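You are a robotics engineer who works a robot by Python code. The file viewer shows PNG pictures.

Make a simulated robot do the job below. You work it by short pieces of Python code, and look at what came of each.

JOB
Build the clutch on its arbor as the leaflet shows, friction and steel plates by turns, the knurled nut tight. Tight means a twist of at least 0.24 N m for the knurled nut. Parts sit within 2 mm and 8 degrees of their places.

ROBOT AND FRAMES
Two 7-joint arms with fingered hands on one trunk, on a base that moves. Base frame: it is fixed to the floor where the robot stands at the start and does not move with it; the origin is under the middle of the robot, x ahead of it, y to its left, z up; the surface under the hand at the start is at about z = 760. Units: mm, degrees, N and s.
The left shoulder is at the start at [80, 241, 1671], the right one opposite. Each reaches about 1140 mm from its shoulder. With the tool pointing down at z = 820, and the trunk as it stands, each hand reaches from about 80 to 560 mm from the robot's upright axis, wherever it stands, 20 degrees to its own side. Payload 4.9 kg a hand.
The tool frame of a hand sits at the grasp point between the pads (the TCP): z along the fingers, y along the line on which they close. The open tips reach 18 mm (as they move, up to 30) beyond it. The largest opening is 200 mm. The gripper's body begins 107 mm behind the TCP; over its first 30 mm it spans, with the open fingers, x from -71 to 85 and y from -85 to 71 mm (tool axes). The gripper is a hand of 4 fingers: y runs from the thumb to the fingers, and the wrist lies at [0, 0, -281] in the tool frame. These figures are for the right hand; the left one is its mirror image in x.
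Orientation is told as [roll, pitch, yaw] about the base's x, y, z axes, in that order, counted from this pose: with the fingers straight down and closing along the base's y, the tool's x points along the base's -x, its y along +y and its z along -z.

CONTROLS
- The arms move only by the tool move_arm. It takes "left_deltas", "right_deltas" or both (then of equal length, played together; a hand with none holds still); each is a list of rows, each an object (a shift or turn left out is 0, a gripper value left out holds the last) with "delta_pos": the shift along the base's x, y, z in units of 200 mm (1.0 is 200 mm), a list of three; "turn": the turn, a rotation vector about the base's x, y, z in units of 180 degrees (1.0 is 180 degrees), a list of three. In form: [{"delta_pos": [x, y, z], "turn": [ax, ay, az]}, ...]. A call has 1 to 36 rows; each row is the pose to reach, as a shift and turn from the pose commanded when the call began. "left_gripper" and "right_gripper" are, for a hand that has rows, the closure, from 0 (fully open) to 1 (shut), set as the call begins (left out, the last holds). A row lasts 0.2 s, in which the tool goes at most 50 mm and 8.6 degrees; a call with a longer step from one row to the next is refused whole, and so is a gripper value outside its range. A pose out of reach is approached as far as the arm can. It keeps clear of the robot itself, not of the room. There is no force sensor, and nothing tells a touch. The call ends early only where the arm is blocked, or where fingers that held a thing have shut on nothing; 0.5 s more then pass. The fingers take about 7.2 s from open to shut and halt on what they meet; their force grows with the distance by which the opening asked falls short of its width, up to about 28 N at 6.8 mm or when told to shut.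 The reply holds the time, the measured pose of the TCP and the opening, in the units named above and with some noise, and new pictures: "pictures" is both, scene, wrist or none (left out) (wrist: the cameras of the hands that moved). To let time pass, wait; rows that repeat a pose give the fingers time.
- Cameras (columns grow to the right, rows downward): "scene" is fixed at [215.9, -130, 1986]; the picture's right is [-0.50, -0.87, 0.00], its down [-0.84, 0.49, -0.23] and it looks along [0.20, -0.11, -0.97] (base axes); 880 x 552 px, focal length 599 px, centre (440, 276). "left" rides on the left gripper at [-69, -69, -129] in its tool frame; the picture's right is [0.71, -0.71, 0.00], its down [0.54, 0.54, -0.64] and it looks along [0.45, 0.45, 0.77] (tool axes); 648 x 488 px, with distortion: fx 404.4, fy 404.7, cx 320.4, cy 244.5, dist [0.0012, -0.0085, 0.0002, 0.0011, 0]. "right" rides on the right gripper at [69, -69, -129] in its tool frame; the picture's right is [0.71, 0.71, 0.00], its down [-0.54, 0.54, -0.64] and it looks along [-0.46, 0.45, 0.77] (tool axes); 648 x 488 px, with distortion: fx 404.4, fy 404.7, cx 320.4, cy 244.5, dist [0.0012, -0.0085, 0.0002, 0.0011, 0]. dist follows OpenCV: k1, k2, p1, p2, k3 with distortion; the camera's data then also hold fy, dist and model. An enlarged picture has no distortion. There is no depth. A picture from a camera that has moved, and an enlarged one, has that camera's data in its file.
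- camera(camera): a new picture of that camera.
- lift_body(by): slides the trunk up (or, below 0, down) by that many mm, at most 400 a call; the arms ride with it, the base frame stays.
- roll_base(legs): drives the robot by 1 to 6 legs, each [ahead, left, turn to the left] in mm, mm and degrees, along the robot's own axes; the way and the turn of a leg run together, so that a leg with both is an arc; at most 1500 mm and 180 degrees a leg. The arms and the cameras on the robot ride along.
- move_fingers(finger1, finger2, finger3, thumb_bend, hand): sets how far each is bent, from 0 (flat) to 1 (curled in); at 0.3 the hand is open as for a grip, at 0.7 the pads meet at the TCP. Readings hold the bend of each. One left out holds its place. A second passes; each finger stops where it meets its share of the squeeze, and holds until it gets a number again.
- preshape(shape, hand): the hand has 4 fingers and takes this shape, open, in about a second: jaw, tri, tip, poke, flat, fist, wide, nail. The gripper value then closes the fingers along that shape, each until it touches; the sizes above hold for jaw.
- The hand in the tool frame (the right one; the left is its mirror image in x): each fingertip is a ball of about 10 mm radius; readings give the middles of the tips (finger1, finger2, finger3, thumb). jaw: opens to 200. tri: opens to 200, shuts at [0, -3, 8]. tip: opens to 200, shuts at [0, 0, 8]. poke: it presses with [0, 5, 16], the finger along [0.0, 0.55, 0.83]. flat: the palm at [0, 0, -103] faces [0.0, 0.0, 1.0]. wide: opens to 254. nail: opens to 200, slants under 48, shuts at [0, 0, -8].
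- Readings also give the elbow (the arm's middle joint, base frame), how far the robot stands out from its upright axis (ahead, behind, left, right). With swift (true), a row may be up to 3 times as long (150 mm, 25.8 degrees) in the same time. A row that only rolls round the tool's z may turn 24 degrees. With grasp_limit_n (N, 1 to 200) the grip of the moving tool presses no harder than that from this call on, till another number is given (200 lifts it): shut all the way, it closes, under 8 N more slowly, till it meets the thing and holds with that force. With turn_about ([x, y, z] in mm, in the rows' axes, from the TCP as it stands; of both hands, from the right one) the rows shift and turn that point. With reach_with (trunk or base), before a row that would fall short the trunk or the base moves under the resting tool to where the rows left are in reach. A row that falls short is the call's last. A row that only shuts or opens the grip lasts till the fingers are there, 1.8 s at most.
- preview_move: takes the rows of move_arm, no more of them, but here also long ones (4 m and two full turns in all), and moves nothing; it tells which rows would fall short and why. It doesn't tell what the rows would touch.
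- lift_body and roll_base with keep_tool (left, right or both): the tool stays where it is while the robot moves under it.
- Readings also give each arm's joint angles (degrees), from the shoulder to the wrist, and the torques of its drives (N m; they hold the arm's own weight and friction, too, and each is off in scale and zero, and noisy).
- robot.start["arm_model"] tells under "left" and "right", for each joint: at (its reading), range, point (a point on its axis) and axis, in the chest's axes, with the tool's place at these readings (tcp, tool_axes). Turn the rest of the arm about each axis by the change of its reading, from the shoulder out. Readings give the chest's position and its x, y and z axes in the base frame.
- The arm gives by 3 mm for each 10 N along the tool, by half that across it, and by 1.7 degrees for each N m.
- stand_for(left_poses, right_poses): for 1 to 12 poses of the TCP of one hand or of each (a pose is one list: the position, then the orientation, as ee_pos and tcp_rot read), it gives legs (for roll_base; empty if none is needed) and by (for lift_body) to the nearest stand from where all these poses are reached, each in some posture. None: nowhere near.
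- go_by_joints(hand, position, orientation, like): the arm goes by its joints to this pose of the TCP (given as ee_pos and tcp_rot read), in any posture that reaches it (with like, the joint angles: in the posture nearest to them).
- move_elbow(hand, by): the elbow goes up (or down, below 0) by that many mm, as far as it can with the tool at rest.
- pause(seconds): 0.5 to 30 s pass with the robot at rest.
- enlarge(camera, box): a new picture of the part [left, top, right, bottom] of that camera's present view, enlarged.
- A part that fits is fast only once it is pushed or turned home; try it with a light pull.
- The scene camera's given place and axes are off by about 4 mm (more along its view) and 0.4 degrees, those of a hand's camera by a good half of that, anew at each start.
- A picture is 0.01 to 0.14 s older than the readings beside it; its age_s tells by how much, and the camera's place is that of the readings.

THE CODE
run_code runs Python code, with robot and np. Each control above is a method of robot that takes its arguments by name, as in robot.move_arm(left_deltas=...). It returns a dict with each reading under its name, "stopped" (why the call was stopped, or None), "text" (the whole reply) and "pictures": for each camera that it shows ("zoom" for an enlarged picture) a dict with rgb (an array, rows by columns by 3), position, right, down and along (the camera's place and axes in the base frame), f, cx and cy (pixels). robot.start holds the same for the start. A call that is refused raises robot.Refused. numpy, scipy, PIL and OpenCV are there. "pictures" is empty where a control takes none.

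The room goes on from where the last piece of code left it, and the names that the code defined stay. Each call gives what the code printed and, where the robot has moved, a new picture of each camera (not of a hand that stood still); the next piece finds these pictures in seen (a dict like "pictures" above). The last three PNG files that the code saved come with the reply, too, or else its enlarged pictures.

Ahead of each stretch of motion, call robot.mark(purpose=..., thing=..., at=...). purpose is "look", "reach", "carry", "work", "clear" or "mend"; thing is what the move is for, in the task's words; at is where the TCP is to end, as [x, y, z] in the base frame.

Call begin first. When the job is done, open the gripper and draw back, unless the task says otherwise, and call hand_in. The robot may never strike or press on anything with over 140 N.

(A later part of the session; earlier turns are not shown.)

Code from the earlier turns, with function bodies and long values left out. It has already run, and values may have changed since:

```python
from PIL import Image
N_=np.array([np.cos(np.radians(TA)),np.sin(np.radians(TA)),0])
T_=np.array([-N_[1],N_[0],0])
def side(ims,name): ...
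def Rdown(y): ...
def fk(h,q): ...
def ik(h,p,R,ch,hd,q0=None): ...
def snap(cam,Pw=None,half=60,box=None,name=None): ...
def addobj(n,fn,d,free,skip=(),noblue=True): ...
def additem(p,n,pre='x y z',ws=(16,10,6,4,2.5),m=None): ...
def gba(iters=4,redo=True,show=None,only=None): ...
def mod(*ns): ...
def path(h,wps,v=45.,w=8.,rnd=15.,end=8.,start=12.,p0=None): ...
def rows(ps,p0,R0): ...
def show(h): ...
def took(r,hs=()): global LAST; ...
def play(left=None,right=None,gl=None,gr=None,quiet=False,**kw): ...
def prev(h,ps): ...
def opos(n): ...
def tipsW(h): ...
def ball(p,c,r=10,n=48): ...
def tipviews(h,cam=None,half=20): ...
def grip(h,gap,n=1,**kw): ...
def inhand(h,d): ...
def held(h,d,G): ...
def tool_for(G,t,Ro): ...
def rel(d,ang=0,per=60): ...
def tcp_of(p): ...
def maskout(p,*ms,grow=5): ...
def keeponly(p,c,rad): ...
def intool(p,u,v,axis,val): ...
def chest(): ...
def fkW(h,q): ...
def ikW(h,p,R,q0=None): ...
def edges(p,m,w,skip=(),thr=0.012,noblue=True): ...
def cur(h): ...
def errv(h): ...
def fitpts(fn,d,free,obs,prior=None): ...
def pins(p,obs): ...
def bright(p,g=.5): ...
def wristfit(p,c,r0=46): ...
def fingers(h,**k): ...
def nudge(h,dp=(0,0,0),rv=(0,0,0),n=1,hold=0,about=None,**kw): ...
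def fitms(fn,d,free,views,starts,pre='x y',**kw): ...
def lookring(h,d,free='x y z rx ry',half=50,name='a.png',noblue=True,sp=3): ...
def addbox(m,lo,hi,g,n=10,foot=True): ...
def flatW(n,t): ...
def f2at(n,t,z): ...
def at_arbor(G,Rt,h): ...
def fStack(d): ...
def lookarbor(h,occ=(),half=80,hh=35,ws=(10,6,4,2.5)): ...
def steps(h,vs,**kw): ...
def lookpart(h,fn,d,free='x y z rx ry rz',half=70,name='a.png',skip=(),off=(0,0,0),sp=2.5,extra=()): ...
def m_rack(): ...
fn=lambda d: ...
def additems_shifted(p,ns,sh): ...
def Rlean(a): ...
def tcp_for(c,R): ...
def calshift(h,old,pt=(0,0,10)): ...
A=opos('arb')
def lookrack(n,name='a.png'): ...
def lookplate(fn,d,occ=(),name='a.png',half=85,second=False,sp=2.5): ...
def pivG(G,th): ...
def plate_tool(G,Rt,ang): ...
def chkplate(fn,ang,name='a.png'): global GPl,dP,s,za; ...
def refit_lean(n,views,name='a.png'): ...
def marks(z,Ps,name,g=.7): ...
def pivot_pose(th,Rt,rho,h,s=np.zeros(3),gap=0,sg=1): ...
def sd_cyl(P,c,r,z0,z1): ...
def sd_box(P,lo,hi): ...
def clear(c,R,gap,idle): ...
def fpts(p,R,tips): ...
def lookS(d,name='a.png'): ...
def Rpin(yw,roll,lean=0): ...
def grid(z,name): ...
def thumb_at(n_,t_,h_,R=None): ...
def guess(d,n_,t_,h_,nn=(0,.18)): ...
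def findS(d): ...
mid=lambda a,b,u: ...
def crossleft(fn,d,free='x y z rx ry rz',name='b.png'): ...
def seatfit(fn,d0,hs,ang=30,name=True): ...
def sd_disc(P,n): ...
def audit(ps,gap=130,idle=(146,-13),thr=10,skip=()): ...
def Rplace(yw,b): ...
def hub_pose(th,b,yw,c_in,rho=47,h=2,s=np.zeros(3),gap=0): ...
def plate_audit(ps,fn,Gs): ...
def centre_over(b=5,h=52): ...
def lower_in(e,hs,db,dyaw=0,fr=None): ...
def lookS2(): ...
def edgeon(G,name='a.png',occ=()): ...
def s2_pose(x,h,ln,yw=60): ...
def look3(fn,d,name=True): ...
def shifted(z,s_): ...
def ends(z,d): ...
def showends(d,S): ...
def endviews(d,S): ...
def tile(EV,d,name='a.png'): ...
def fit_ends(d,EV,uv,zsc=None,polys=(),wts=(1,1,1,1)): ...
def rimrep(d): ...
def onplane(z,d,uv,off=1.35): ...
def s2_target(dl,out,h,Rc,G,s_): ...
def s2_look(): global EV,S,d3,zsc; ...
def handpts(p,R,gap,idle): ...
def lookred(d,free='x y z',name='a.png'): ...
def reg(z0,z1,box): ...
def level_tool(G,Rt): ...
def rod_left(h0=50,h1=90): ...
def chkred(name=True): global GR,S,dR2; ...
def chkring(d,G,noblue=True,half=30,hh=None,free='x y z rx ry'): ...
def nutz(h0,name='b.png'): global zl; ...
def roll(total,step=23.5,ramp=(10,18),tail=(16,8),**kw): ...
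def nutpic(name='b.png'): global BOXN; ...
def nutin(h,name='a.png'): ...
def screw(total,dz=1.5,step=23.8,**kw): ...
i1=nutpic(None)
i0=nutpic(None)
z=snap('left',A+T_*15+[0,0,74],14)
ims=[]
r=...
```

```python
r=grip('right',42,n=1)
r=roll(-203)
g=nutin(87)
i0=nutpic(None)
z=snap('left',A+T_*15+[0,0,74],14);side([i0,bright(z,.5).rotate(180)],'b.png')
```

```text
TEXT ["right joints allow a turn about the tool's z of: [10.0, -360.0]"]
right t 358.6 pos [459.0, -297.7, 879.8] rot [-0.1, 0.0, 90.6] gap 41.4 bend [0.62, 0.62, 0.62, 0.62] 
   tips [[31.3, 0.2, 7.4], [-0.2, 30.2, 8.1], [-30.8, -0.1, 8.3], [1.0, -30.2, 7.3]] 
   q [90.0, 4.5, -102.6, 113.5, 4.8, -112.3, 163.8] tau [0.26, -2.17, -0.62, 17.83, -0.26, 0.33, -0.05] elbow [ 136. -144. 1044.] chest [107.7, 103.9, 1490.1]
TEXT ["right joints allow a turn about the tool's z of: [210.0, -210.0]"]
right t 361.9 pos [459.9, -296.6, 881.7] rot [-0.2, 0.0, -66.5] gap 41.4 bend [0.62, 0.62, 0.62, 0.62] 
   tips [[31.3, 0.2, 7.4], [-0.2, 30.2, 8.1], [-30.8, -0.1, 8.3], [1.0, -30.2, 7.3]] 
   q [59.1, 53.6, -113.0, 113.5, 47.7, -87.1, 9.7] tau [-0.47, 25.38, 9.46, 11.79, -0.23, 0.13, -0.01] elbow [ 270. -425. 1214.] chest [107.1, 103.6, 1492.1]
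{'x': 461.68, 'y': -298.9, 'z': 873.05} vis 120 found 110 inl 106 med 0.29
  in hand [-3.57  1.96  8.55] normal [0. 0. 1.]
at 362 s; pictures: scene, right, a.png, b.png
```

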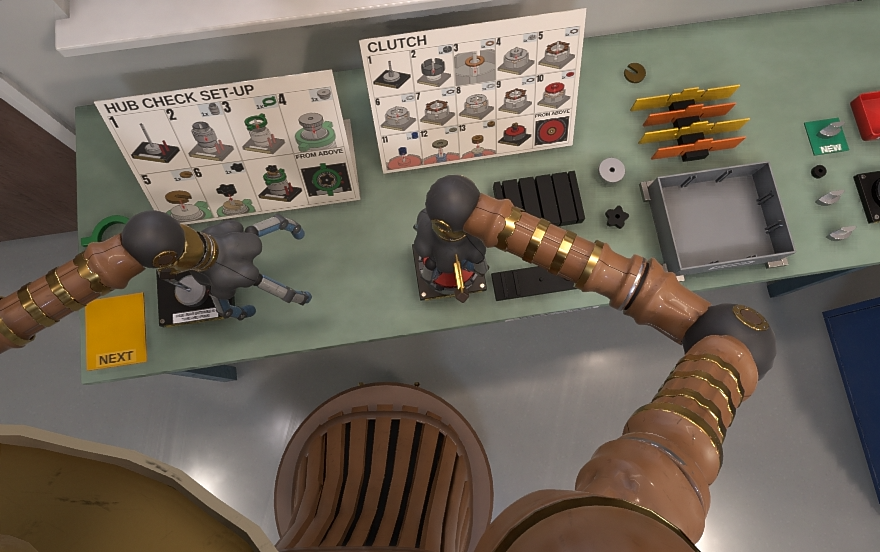

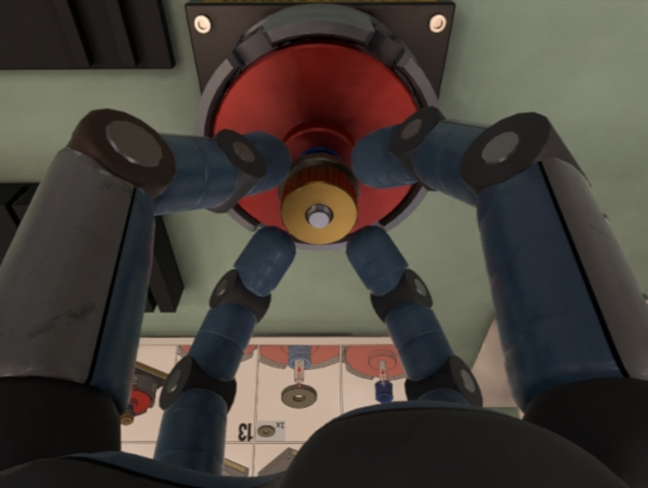

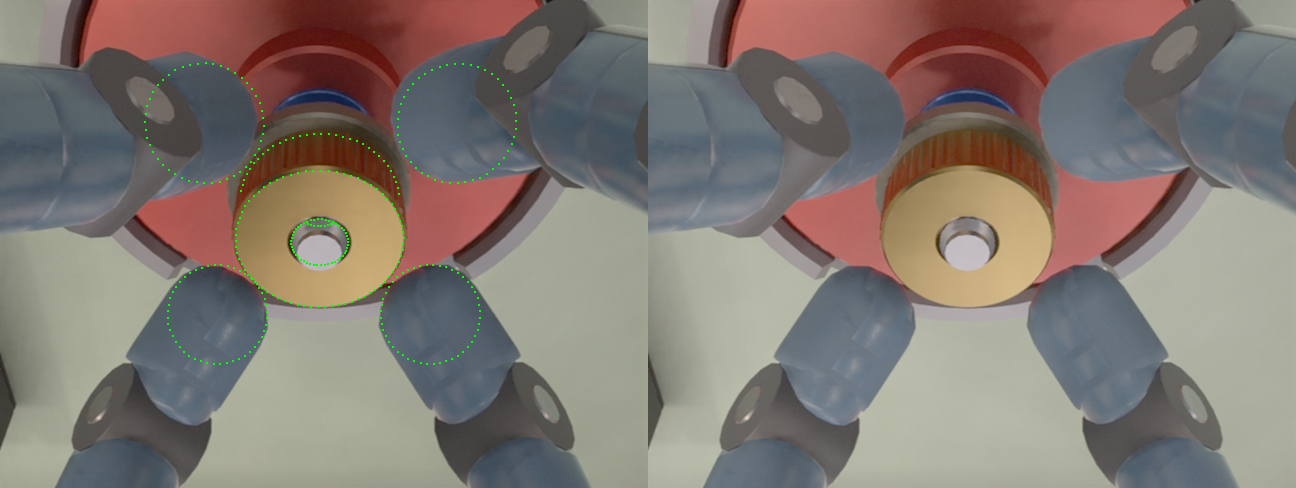

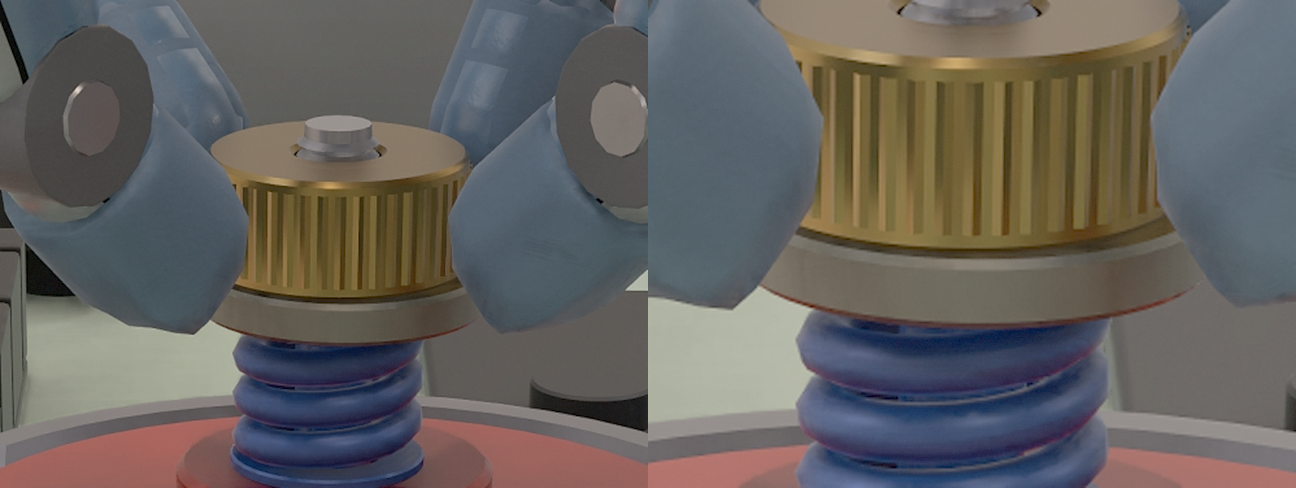

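```python
p,R=cur('right')
r=steps('right',[R@np.array([-1.0,0,0.2])]*5,right_gripper=1-19/200,grasp_limit_n=22)
ims=[nutpic(None)];log=[(0,r['right_joint torques'][6],r['right_tcp_rot'][2])];tot=0
for a in (14,14,14,14,14):
    r=roll(a);tot+=a;log.append((tot,r['right_joint torques'][6],r['right_tcp_rot'][2]))
    if r['stopped'] or abs(r['right_joint torques'][6])>0.36: break
print(log)
ims.append(nutpic(None));side(ims,'b.png')
```

```text
TEXT ["right joints allow a turn about the tool's z of: [270.0, -210.0]"]
right t 363.6 pos [459.8, -296.7, 879.7] rot [-0.2, 0.1, -66.6] gap 31.6 bend [0.66, 0.66, 0.66, 0.64] 
   tips [[23.0, 0.1, 7.0], [-0.4, 22.1, 7.1], [-21.4, 0.3, 6.8], [0.3, -23.1, 7.0]] 
   q [59.0, 53.5, -112.9, 113.2, 47.8, -87.0, 9.6] tau [-0.09, 29.03, 13.64, 15.87, -0.94, 0.41, -0.01] elbow [ 270. -425. 1214.] chest [107.3, 103.2, 1492.0]
TEXT ["right joints allow a turn about the tool's z of: [260.0, -230.0]"]
right t 364.6 pos [459.8, -297.3, 880.0] rot [0.0, -0.1, -80.2] gap 31.1 bend [0.65, 0.66, 0.66, 0.64] 
   tips [[23.3, -1.9, 6.7], [2.4, 20.9, 7.1], [-19.9, 1.0, 5.9], [0.3, -23.1, 7.0]] 
   q [61.0, 50.1, -111.4, 113.3, 45.3, -89.7, 20.4] tau [0.28, 25.82, 12.25, 15.8, -0.98, 0.6, 0.19] elbow [ 253. -413. 1193.] chest [107.5, 103.1, 1492.1]
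TEXT ["right joints allow a turn about the tool's z of: [240.0, -240.0]"]
right t 365.5 pos [459.5, -297.2, 879.9] rot [0.0, 0.0, -94.3] gap 31.3 bend [0.65, 0.66, 0.66, 0.64] 
   tips [[23.3, -1.9, 6.7], [0.9, 20.8, 6.8], [-19.9, 1.0, 5.9], [0.3, -23.1, 7.0]] 
   q [62.5, 47.0, -109.9, 113.3, 43.3, -92.4, 32.1] tau [-1.82, 22.9, 11.77, 17.44, -0.33, 0.94, 0.23] elbow [ 241. -405. 1176.] chest [107.4, 101.8, 1490.2]
TEXT ["right joints allow a turn about the tool's z of: [230.0, -250.0]"]
right t 366.4 pos [459.4, -297.3, 880.2] rot [-0.1, -0.2, -107.8] gap 29.9 bend [0.65, 0.66, 0.66, 0.64] 
   tips [[23.3, -1.9, 6.7], [0.9, 20.8, 6.8], [-20.7, 0.7, 6.6], [0.3, -23.1, 7.0]] 
   q [64.2, 43.4, -108.3, 113.3, 40.7, -95.2, 42.5] tau [-0.31, 21.95, 11.61, 17.51, -0.88, 0.88, 0.31] elbow [ 226. -386. 1158.] chest [107.5, 102.1, 1490.2]
TEXT ["right joints allow a turn about the tool's z of: [160.0, -270.0]"]
right t 367.2 pos [460.5, -298.3, 880.4] rot [-0.2, -0.2, -122.0] gap 30.3 bend [0.65, 0.66, 0.66, 0.64] 
   tips [[23.2, -1.0, 7.6], [0.9, 20.8, 6.8], [-20.7, 0.7, 6.6], [0.3, -23.1, 7.0]] 
   q [65.9, 39.4, -106.4, 113.1, 37.9, -98.1, 53.1] tau [0.06, 20.43, 10.65, 17.83, -1.22, 1.29, 0.36] elbow [ 214. -369. 1140.] chest [106.6, 103.6, 1490.3]
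TEXT ["right joints allow a turn about the tool's z of: [200.0, -280.0]"]
right t 368.0 pos [460.4, -298.2, 880.3] rot [0.1, -0.3, -135.9] gap 31.3 bend [0.66, 0.66, 0.66, 0.64] 
   tips [[22.6, -1.8, 7.2], [0.9, 20.8, 6.8], [-22.6, 0.0, 7.3], [0.3, -23.1, 7.0]] 
   q [67.6, 35.9, -105.2, 113.2, 34.8, -100.4, 63.9] tau [-2.02, 17.41, 9.08, 20.57, -0.44, 1.51, 0.52] elbow [ 203. -352. 1124.] chest [106.6, 103.4, 1490.4]
[(0, -0.01, -66.6), (14, 0.19, -80.2), (28, 0.23, -94.3), (42, 0.31, -107.8), (56, 0.36, -122.0), (70, 0.52, -135.9)]
at 368 s; pictures: scene, right, b.png
```

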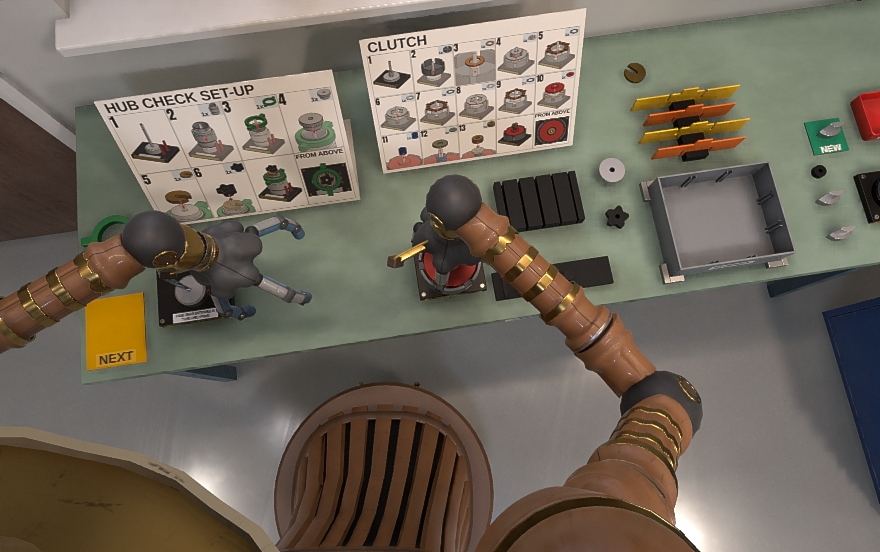

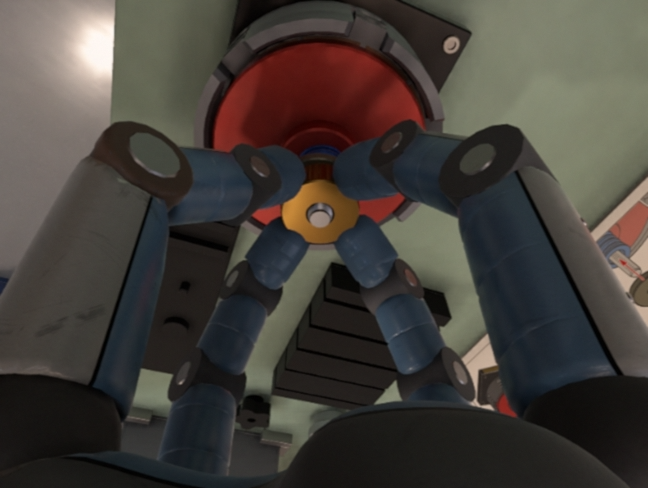

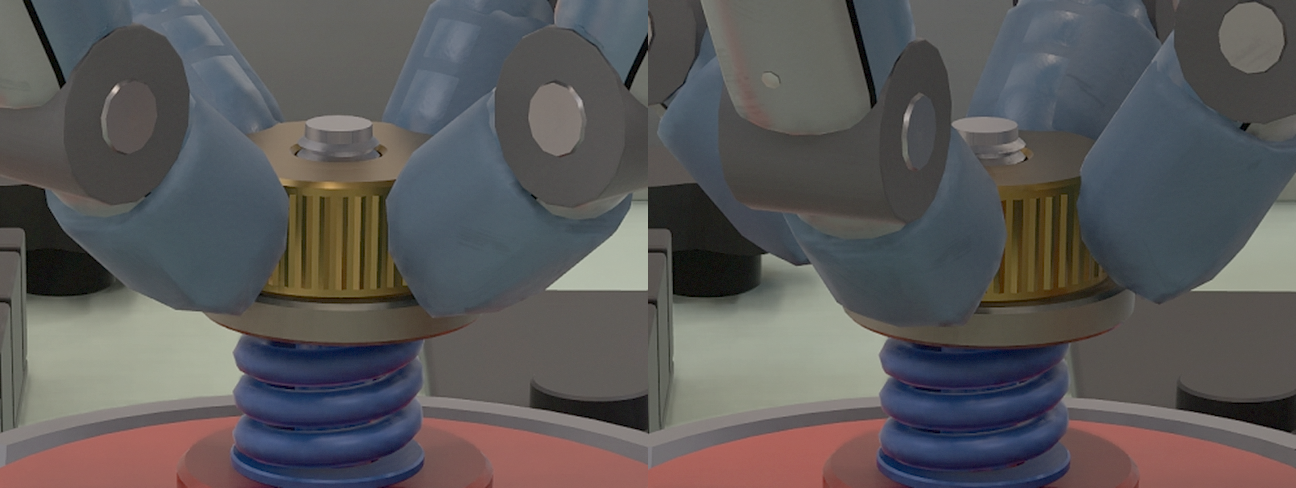

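```python
p,R=cur('right')
endp=p+[0,0,120]-70*T_-50*N_
robot.mark(purpose='clear',thing='knurled nut',at=endp.tolist())
i0=nutpic(None)
r=grip('right',50,n=1,grasp_limit_n=200)
i1=nutpic(None)
p,R=cur('right')
ps=path('right',[(p+[0,0,45],R,22),(endp,R)],rnd=25)
r=play(right=ps,gr=80)
i2=nutpic(None);side([i1,i2],'a.png')
z=snap('left',A+[0,0,40],62);bright(z,.6).rotate(180).save('b.png')
z=snap('scene',A+[0,0,50],85);bright(z,.8).save('c.png')
```

```text
TEXT ["right joints allow a turn about the tool's z of: [200.0, -280.0]"]
right t 369.7 pos [460.4, -298.0, 881.3] rot [0.3, -0.2, -136.4] gap 51.0 bend [0.61, 0.6, 0.6, 0.6] 
   tips [[34.0, 0.3, 7.8], [0.5, 34.2, 8.2], [-35.3, -1.1, 8.0], [0.9, -33.7, 7.8]] 
   q [67.6, 35.8, -105.0, 113.4, 34.7, -100.5, 64.2] tau [0.49, 18.29, 6.62, 15.1, -0.23, 0.29, -0.04] elbow [ 200. -348. 1125.] chest [106.8, 104.0, 1490.4]
TEXT ["right joints allow a turn about the tool's z of: [110.0, -280.0]"]
right t 371.8 pos [385.0, -346.6, 998.6] rot [0.0, -0.2, -136.4] gap 81.6 bend [0.54, 0.54, 0.54, 0.53] 
   tips [[48.9, 0.3, 7.8], [0.1, 49.3, 8.3], [-50.0, 0.6, 7.7], [0.1, -49.6, 8.4]] 
   q [73.1, 57.7, -107.0, 130.1, 54.7, -99.0, 75.3] tau [-0.6, 24.93, 9.47, 10.98, -0.12, 0.14, 0.05] elbow [ 194. -476. 1240.] chest [106.5, 103.2, 1490.0]
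   rows 8 miss [-2.25 -0.86  0.14] [0.2  0.07 0.03]
at 372 s; pictures: scene, right, a.png, b.png, c.png
```

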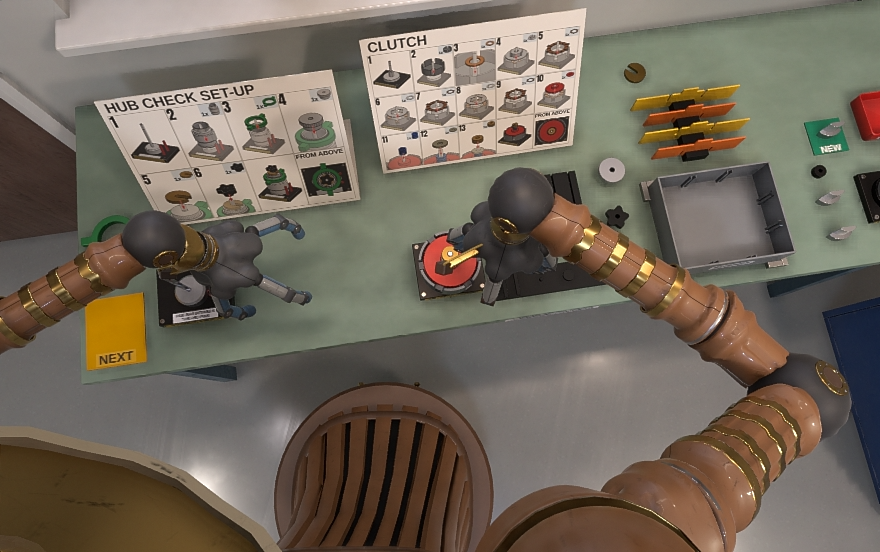

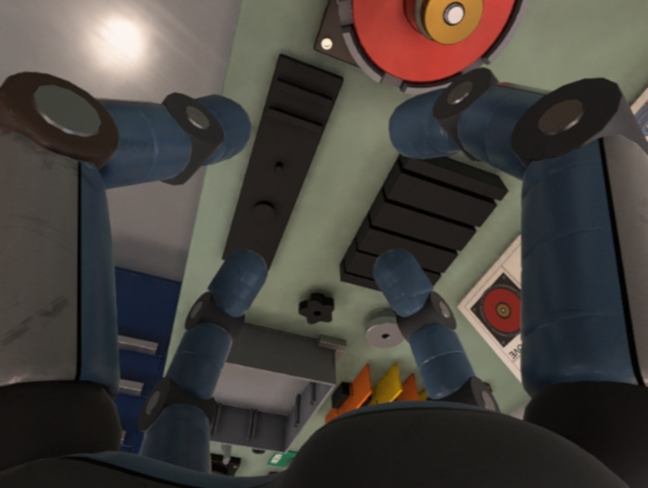

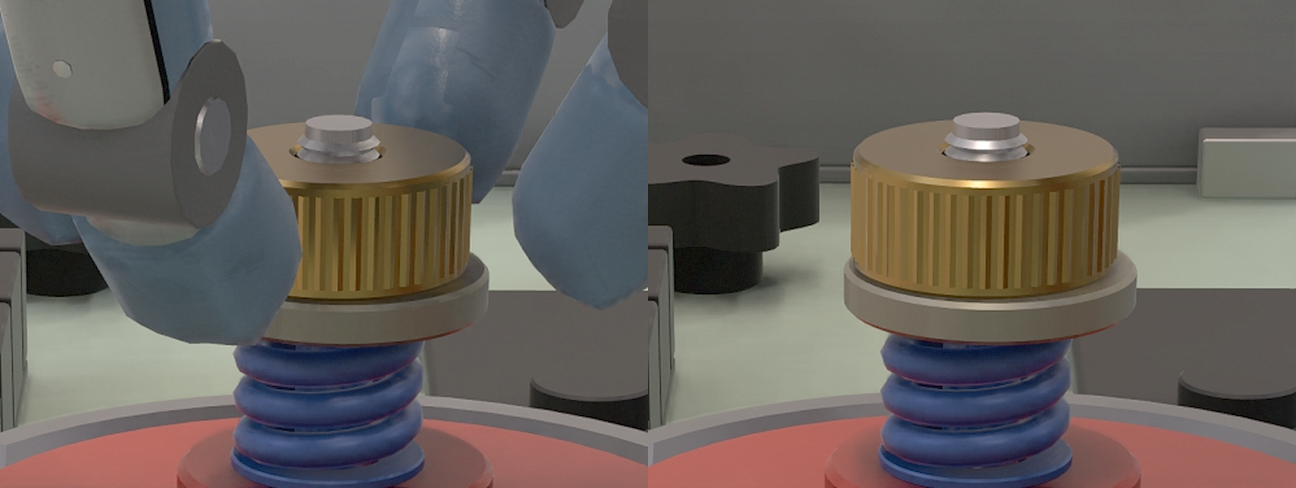

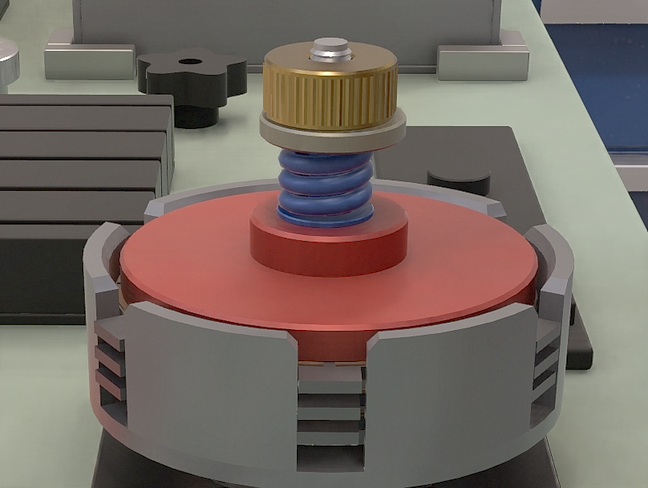

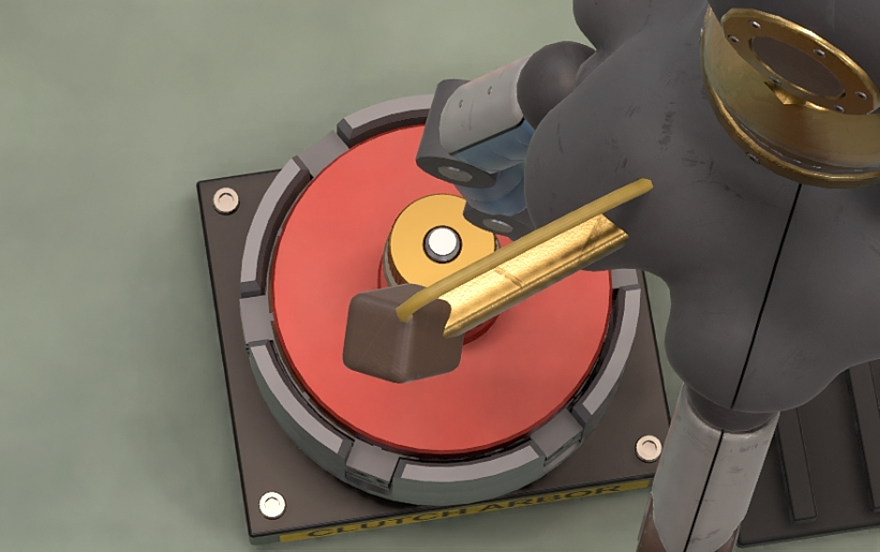

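```python
a=robot.start['pictures']['scene']['rgb'];b=robot.camera(camera='scene')['pictures']['scene']['rgb']
Image.fromarray(np.vstack([a,b])).save('a.png')
print(cur('left')[0],cur('right')[0])
```

```text
[590.11  11.75 902.18] [ 384.89 -346.03 1000.16]
at 372 s; pictures: a.png
```

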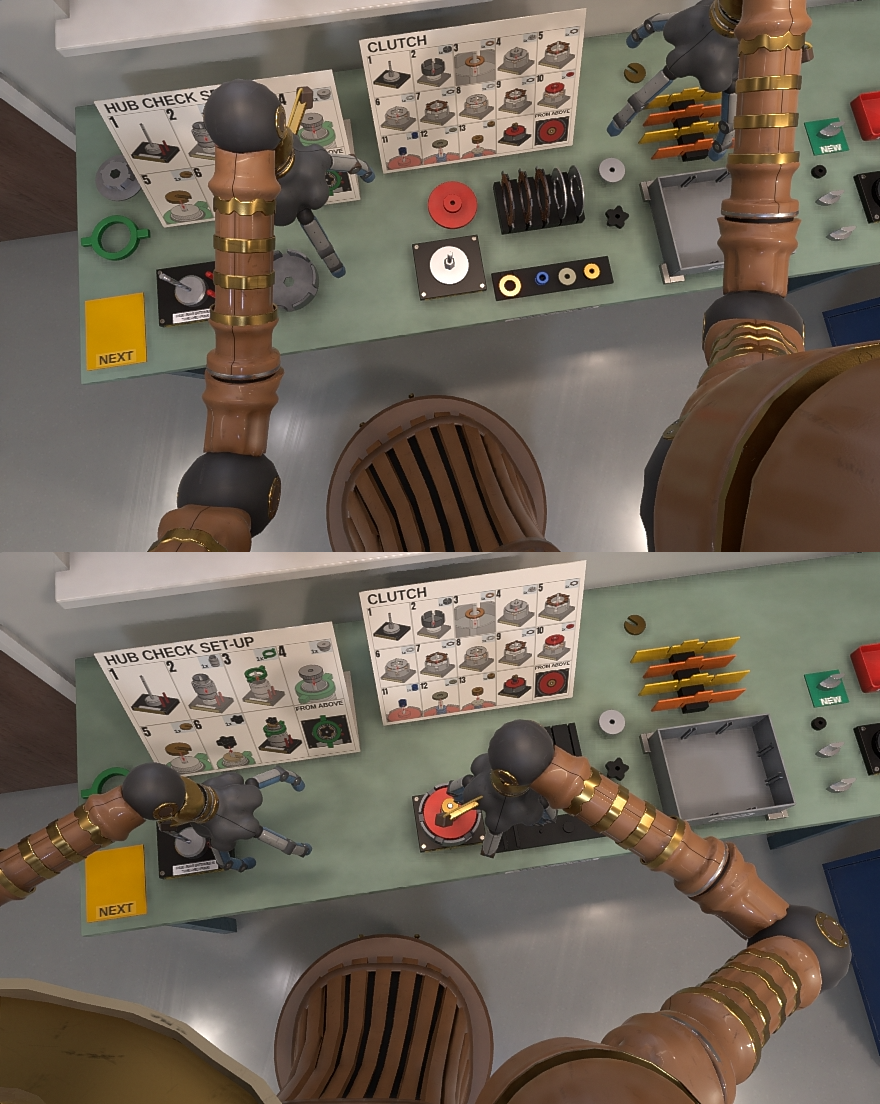

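Request:
hand_in()

```text
Handed in.
```

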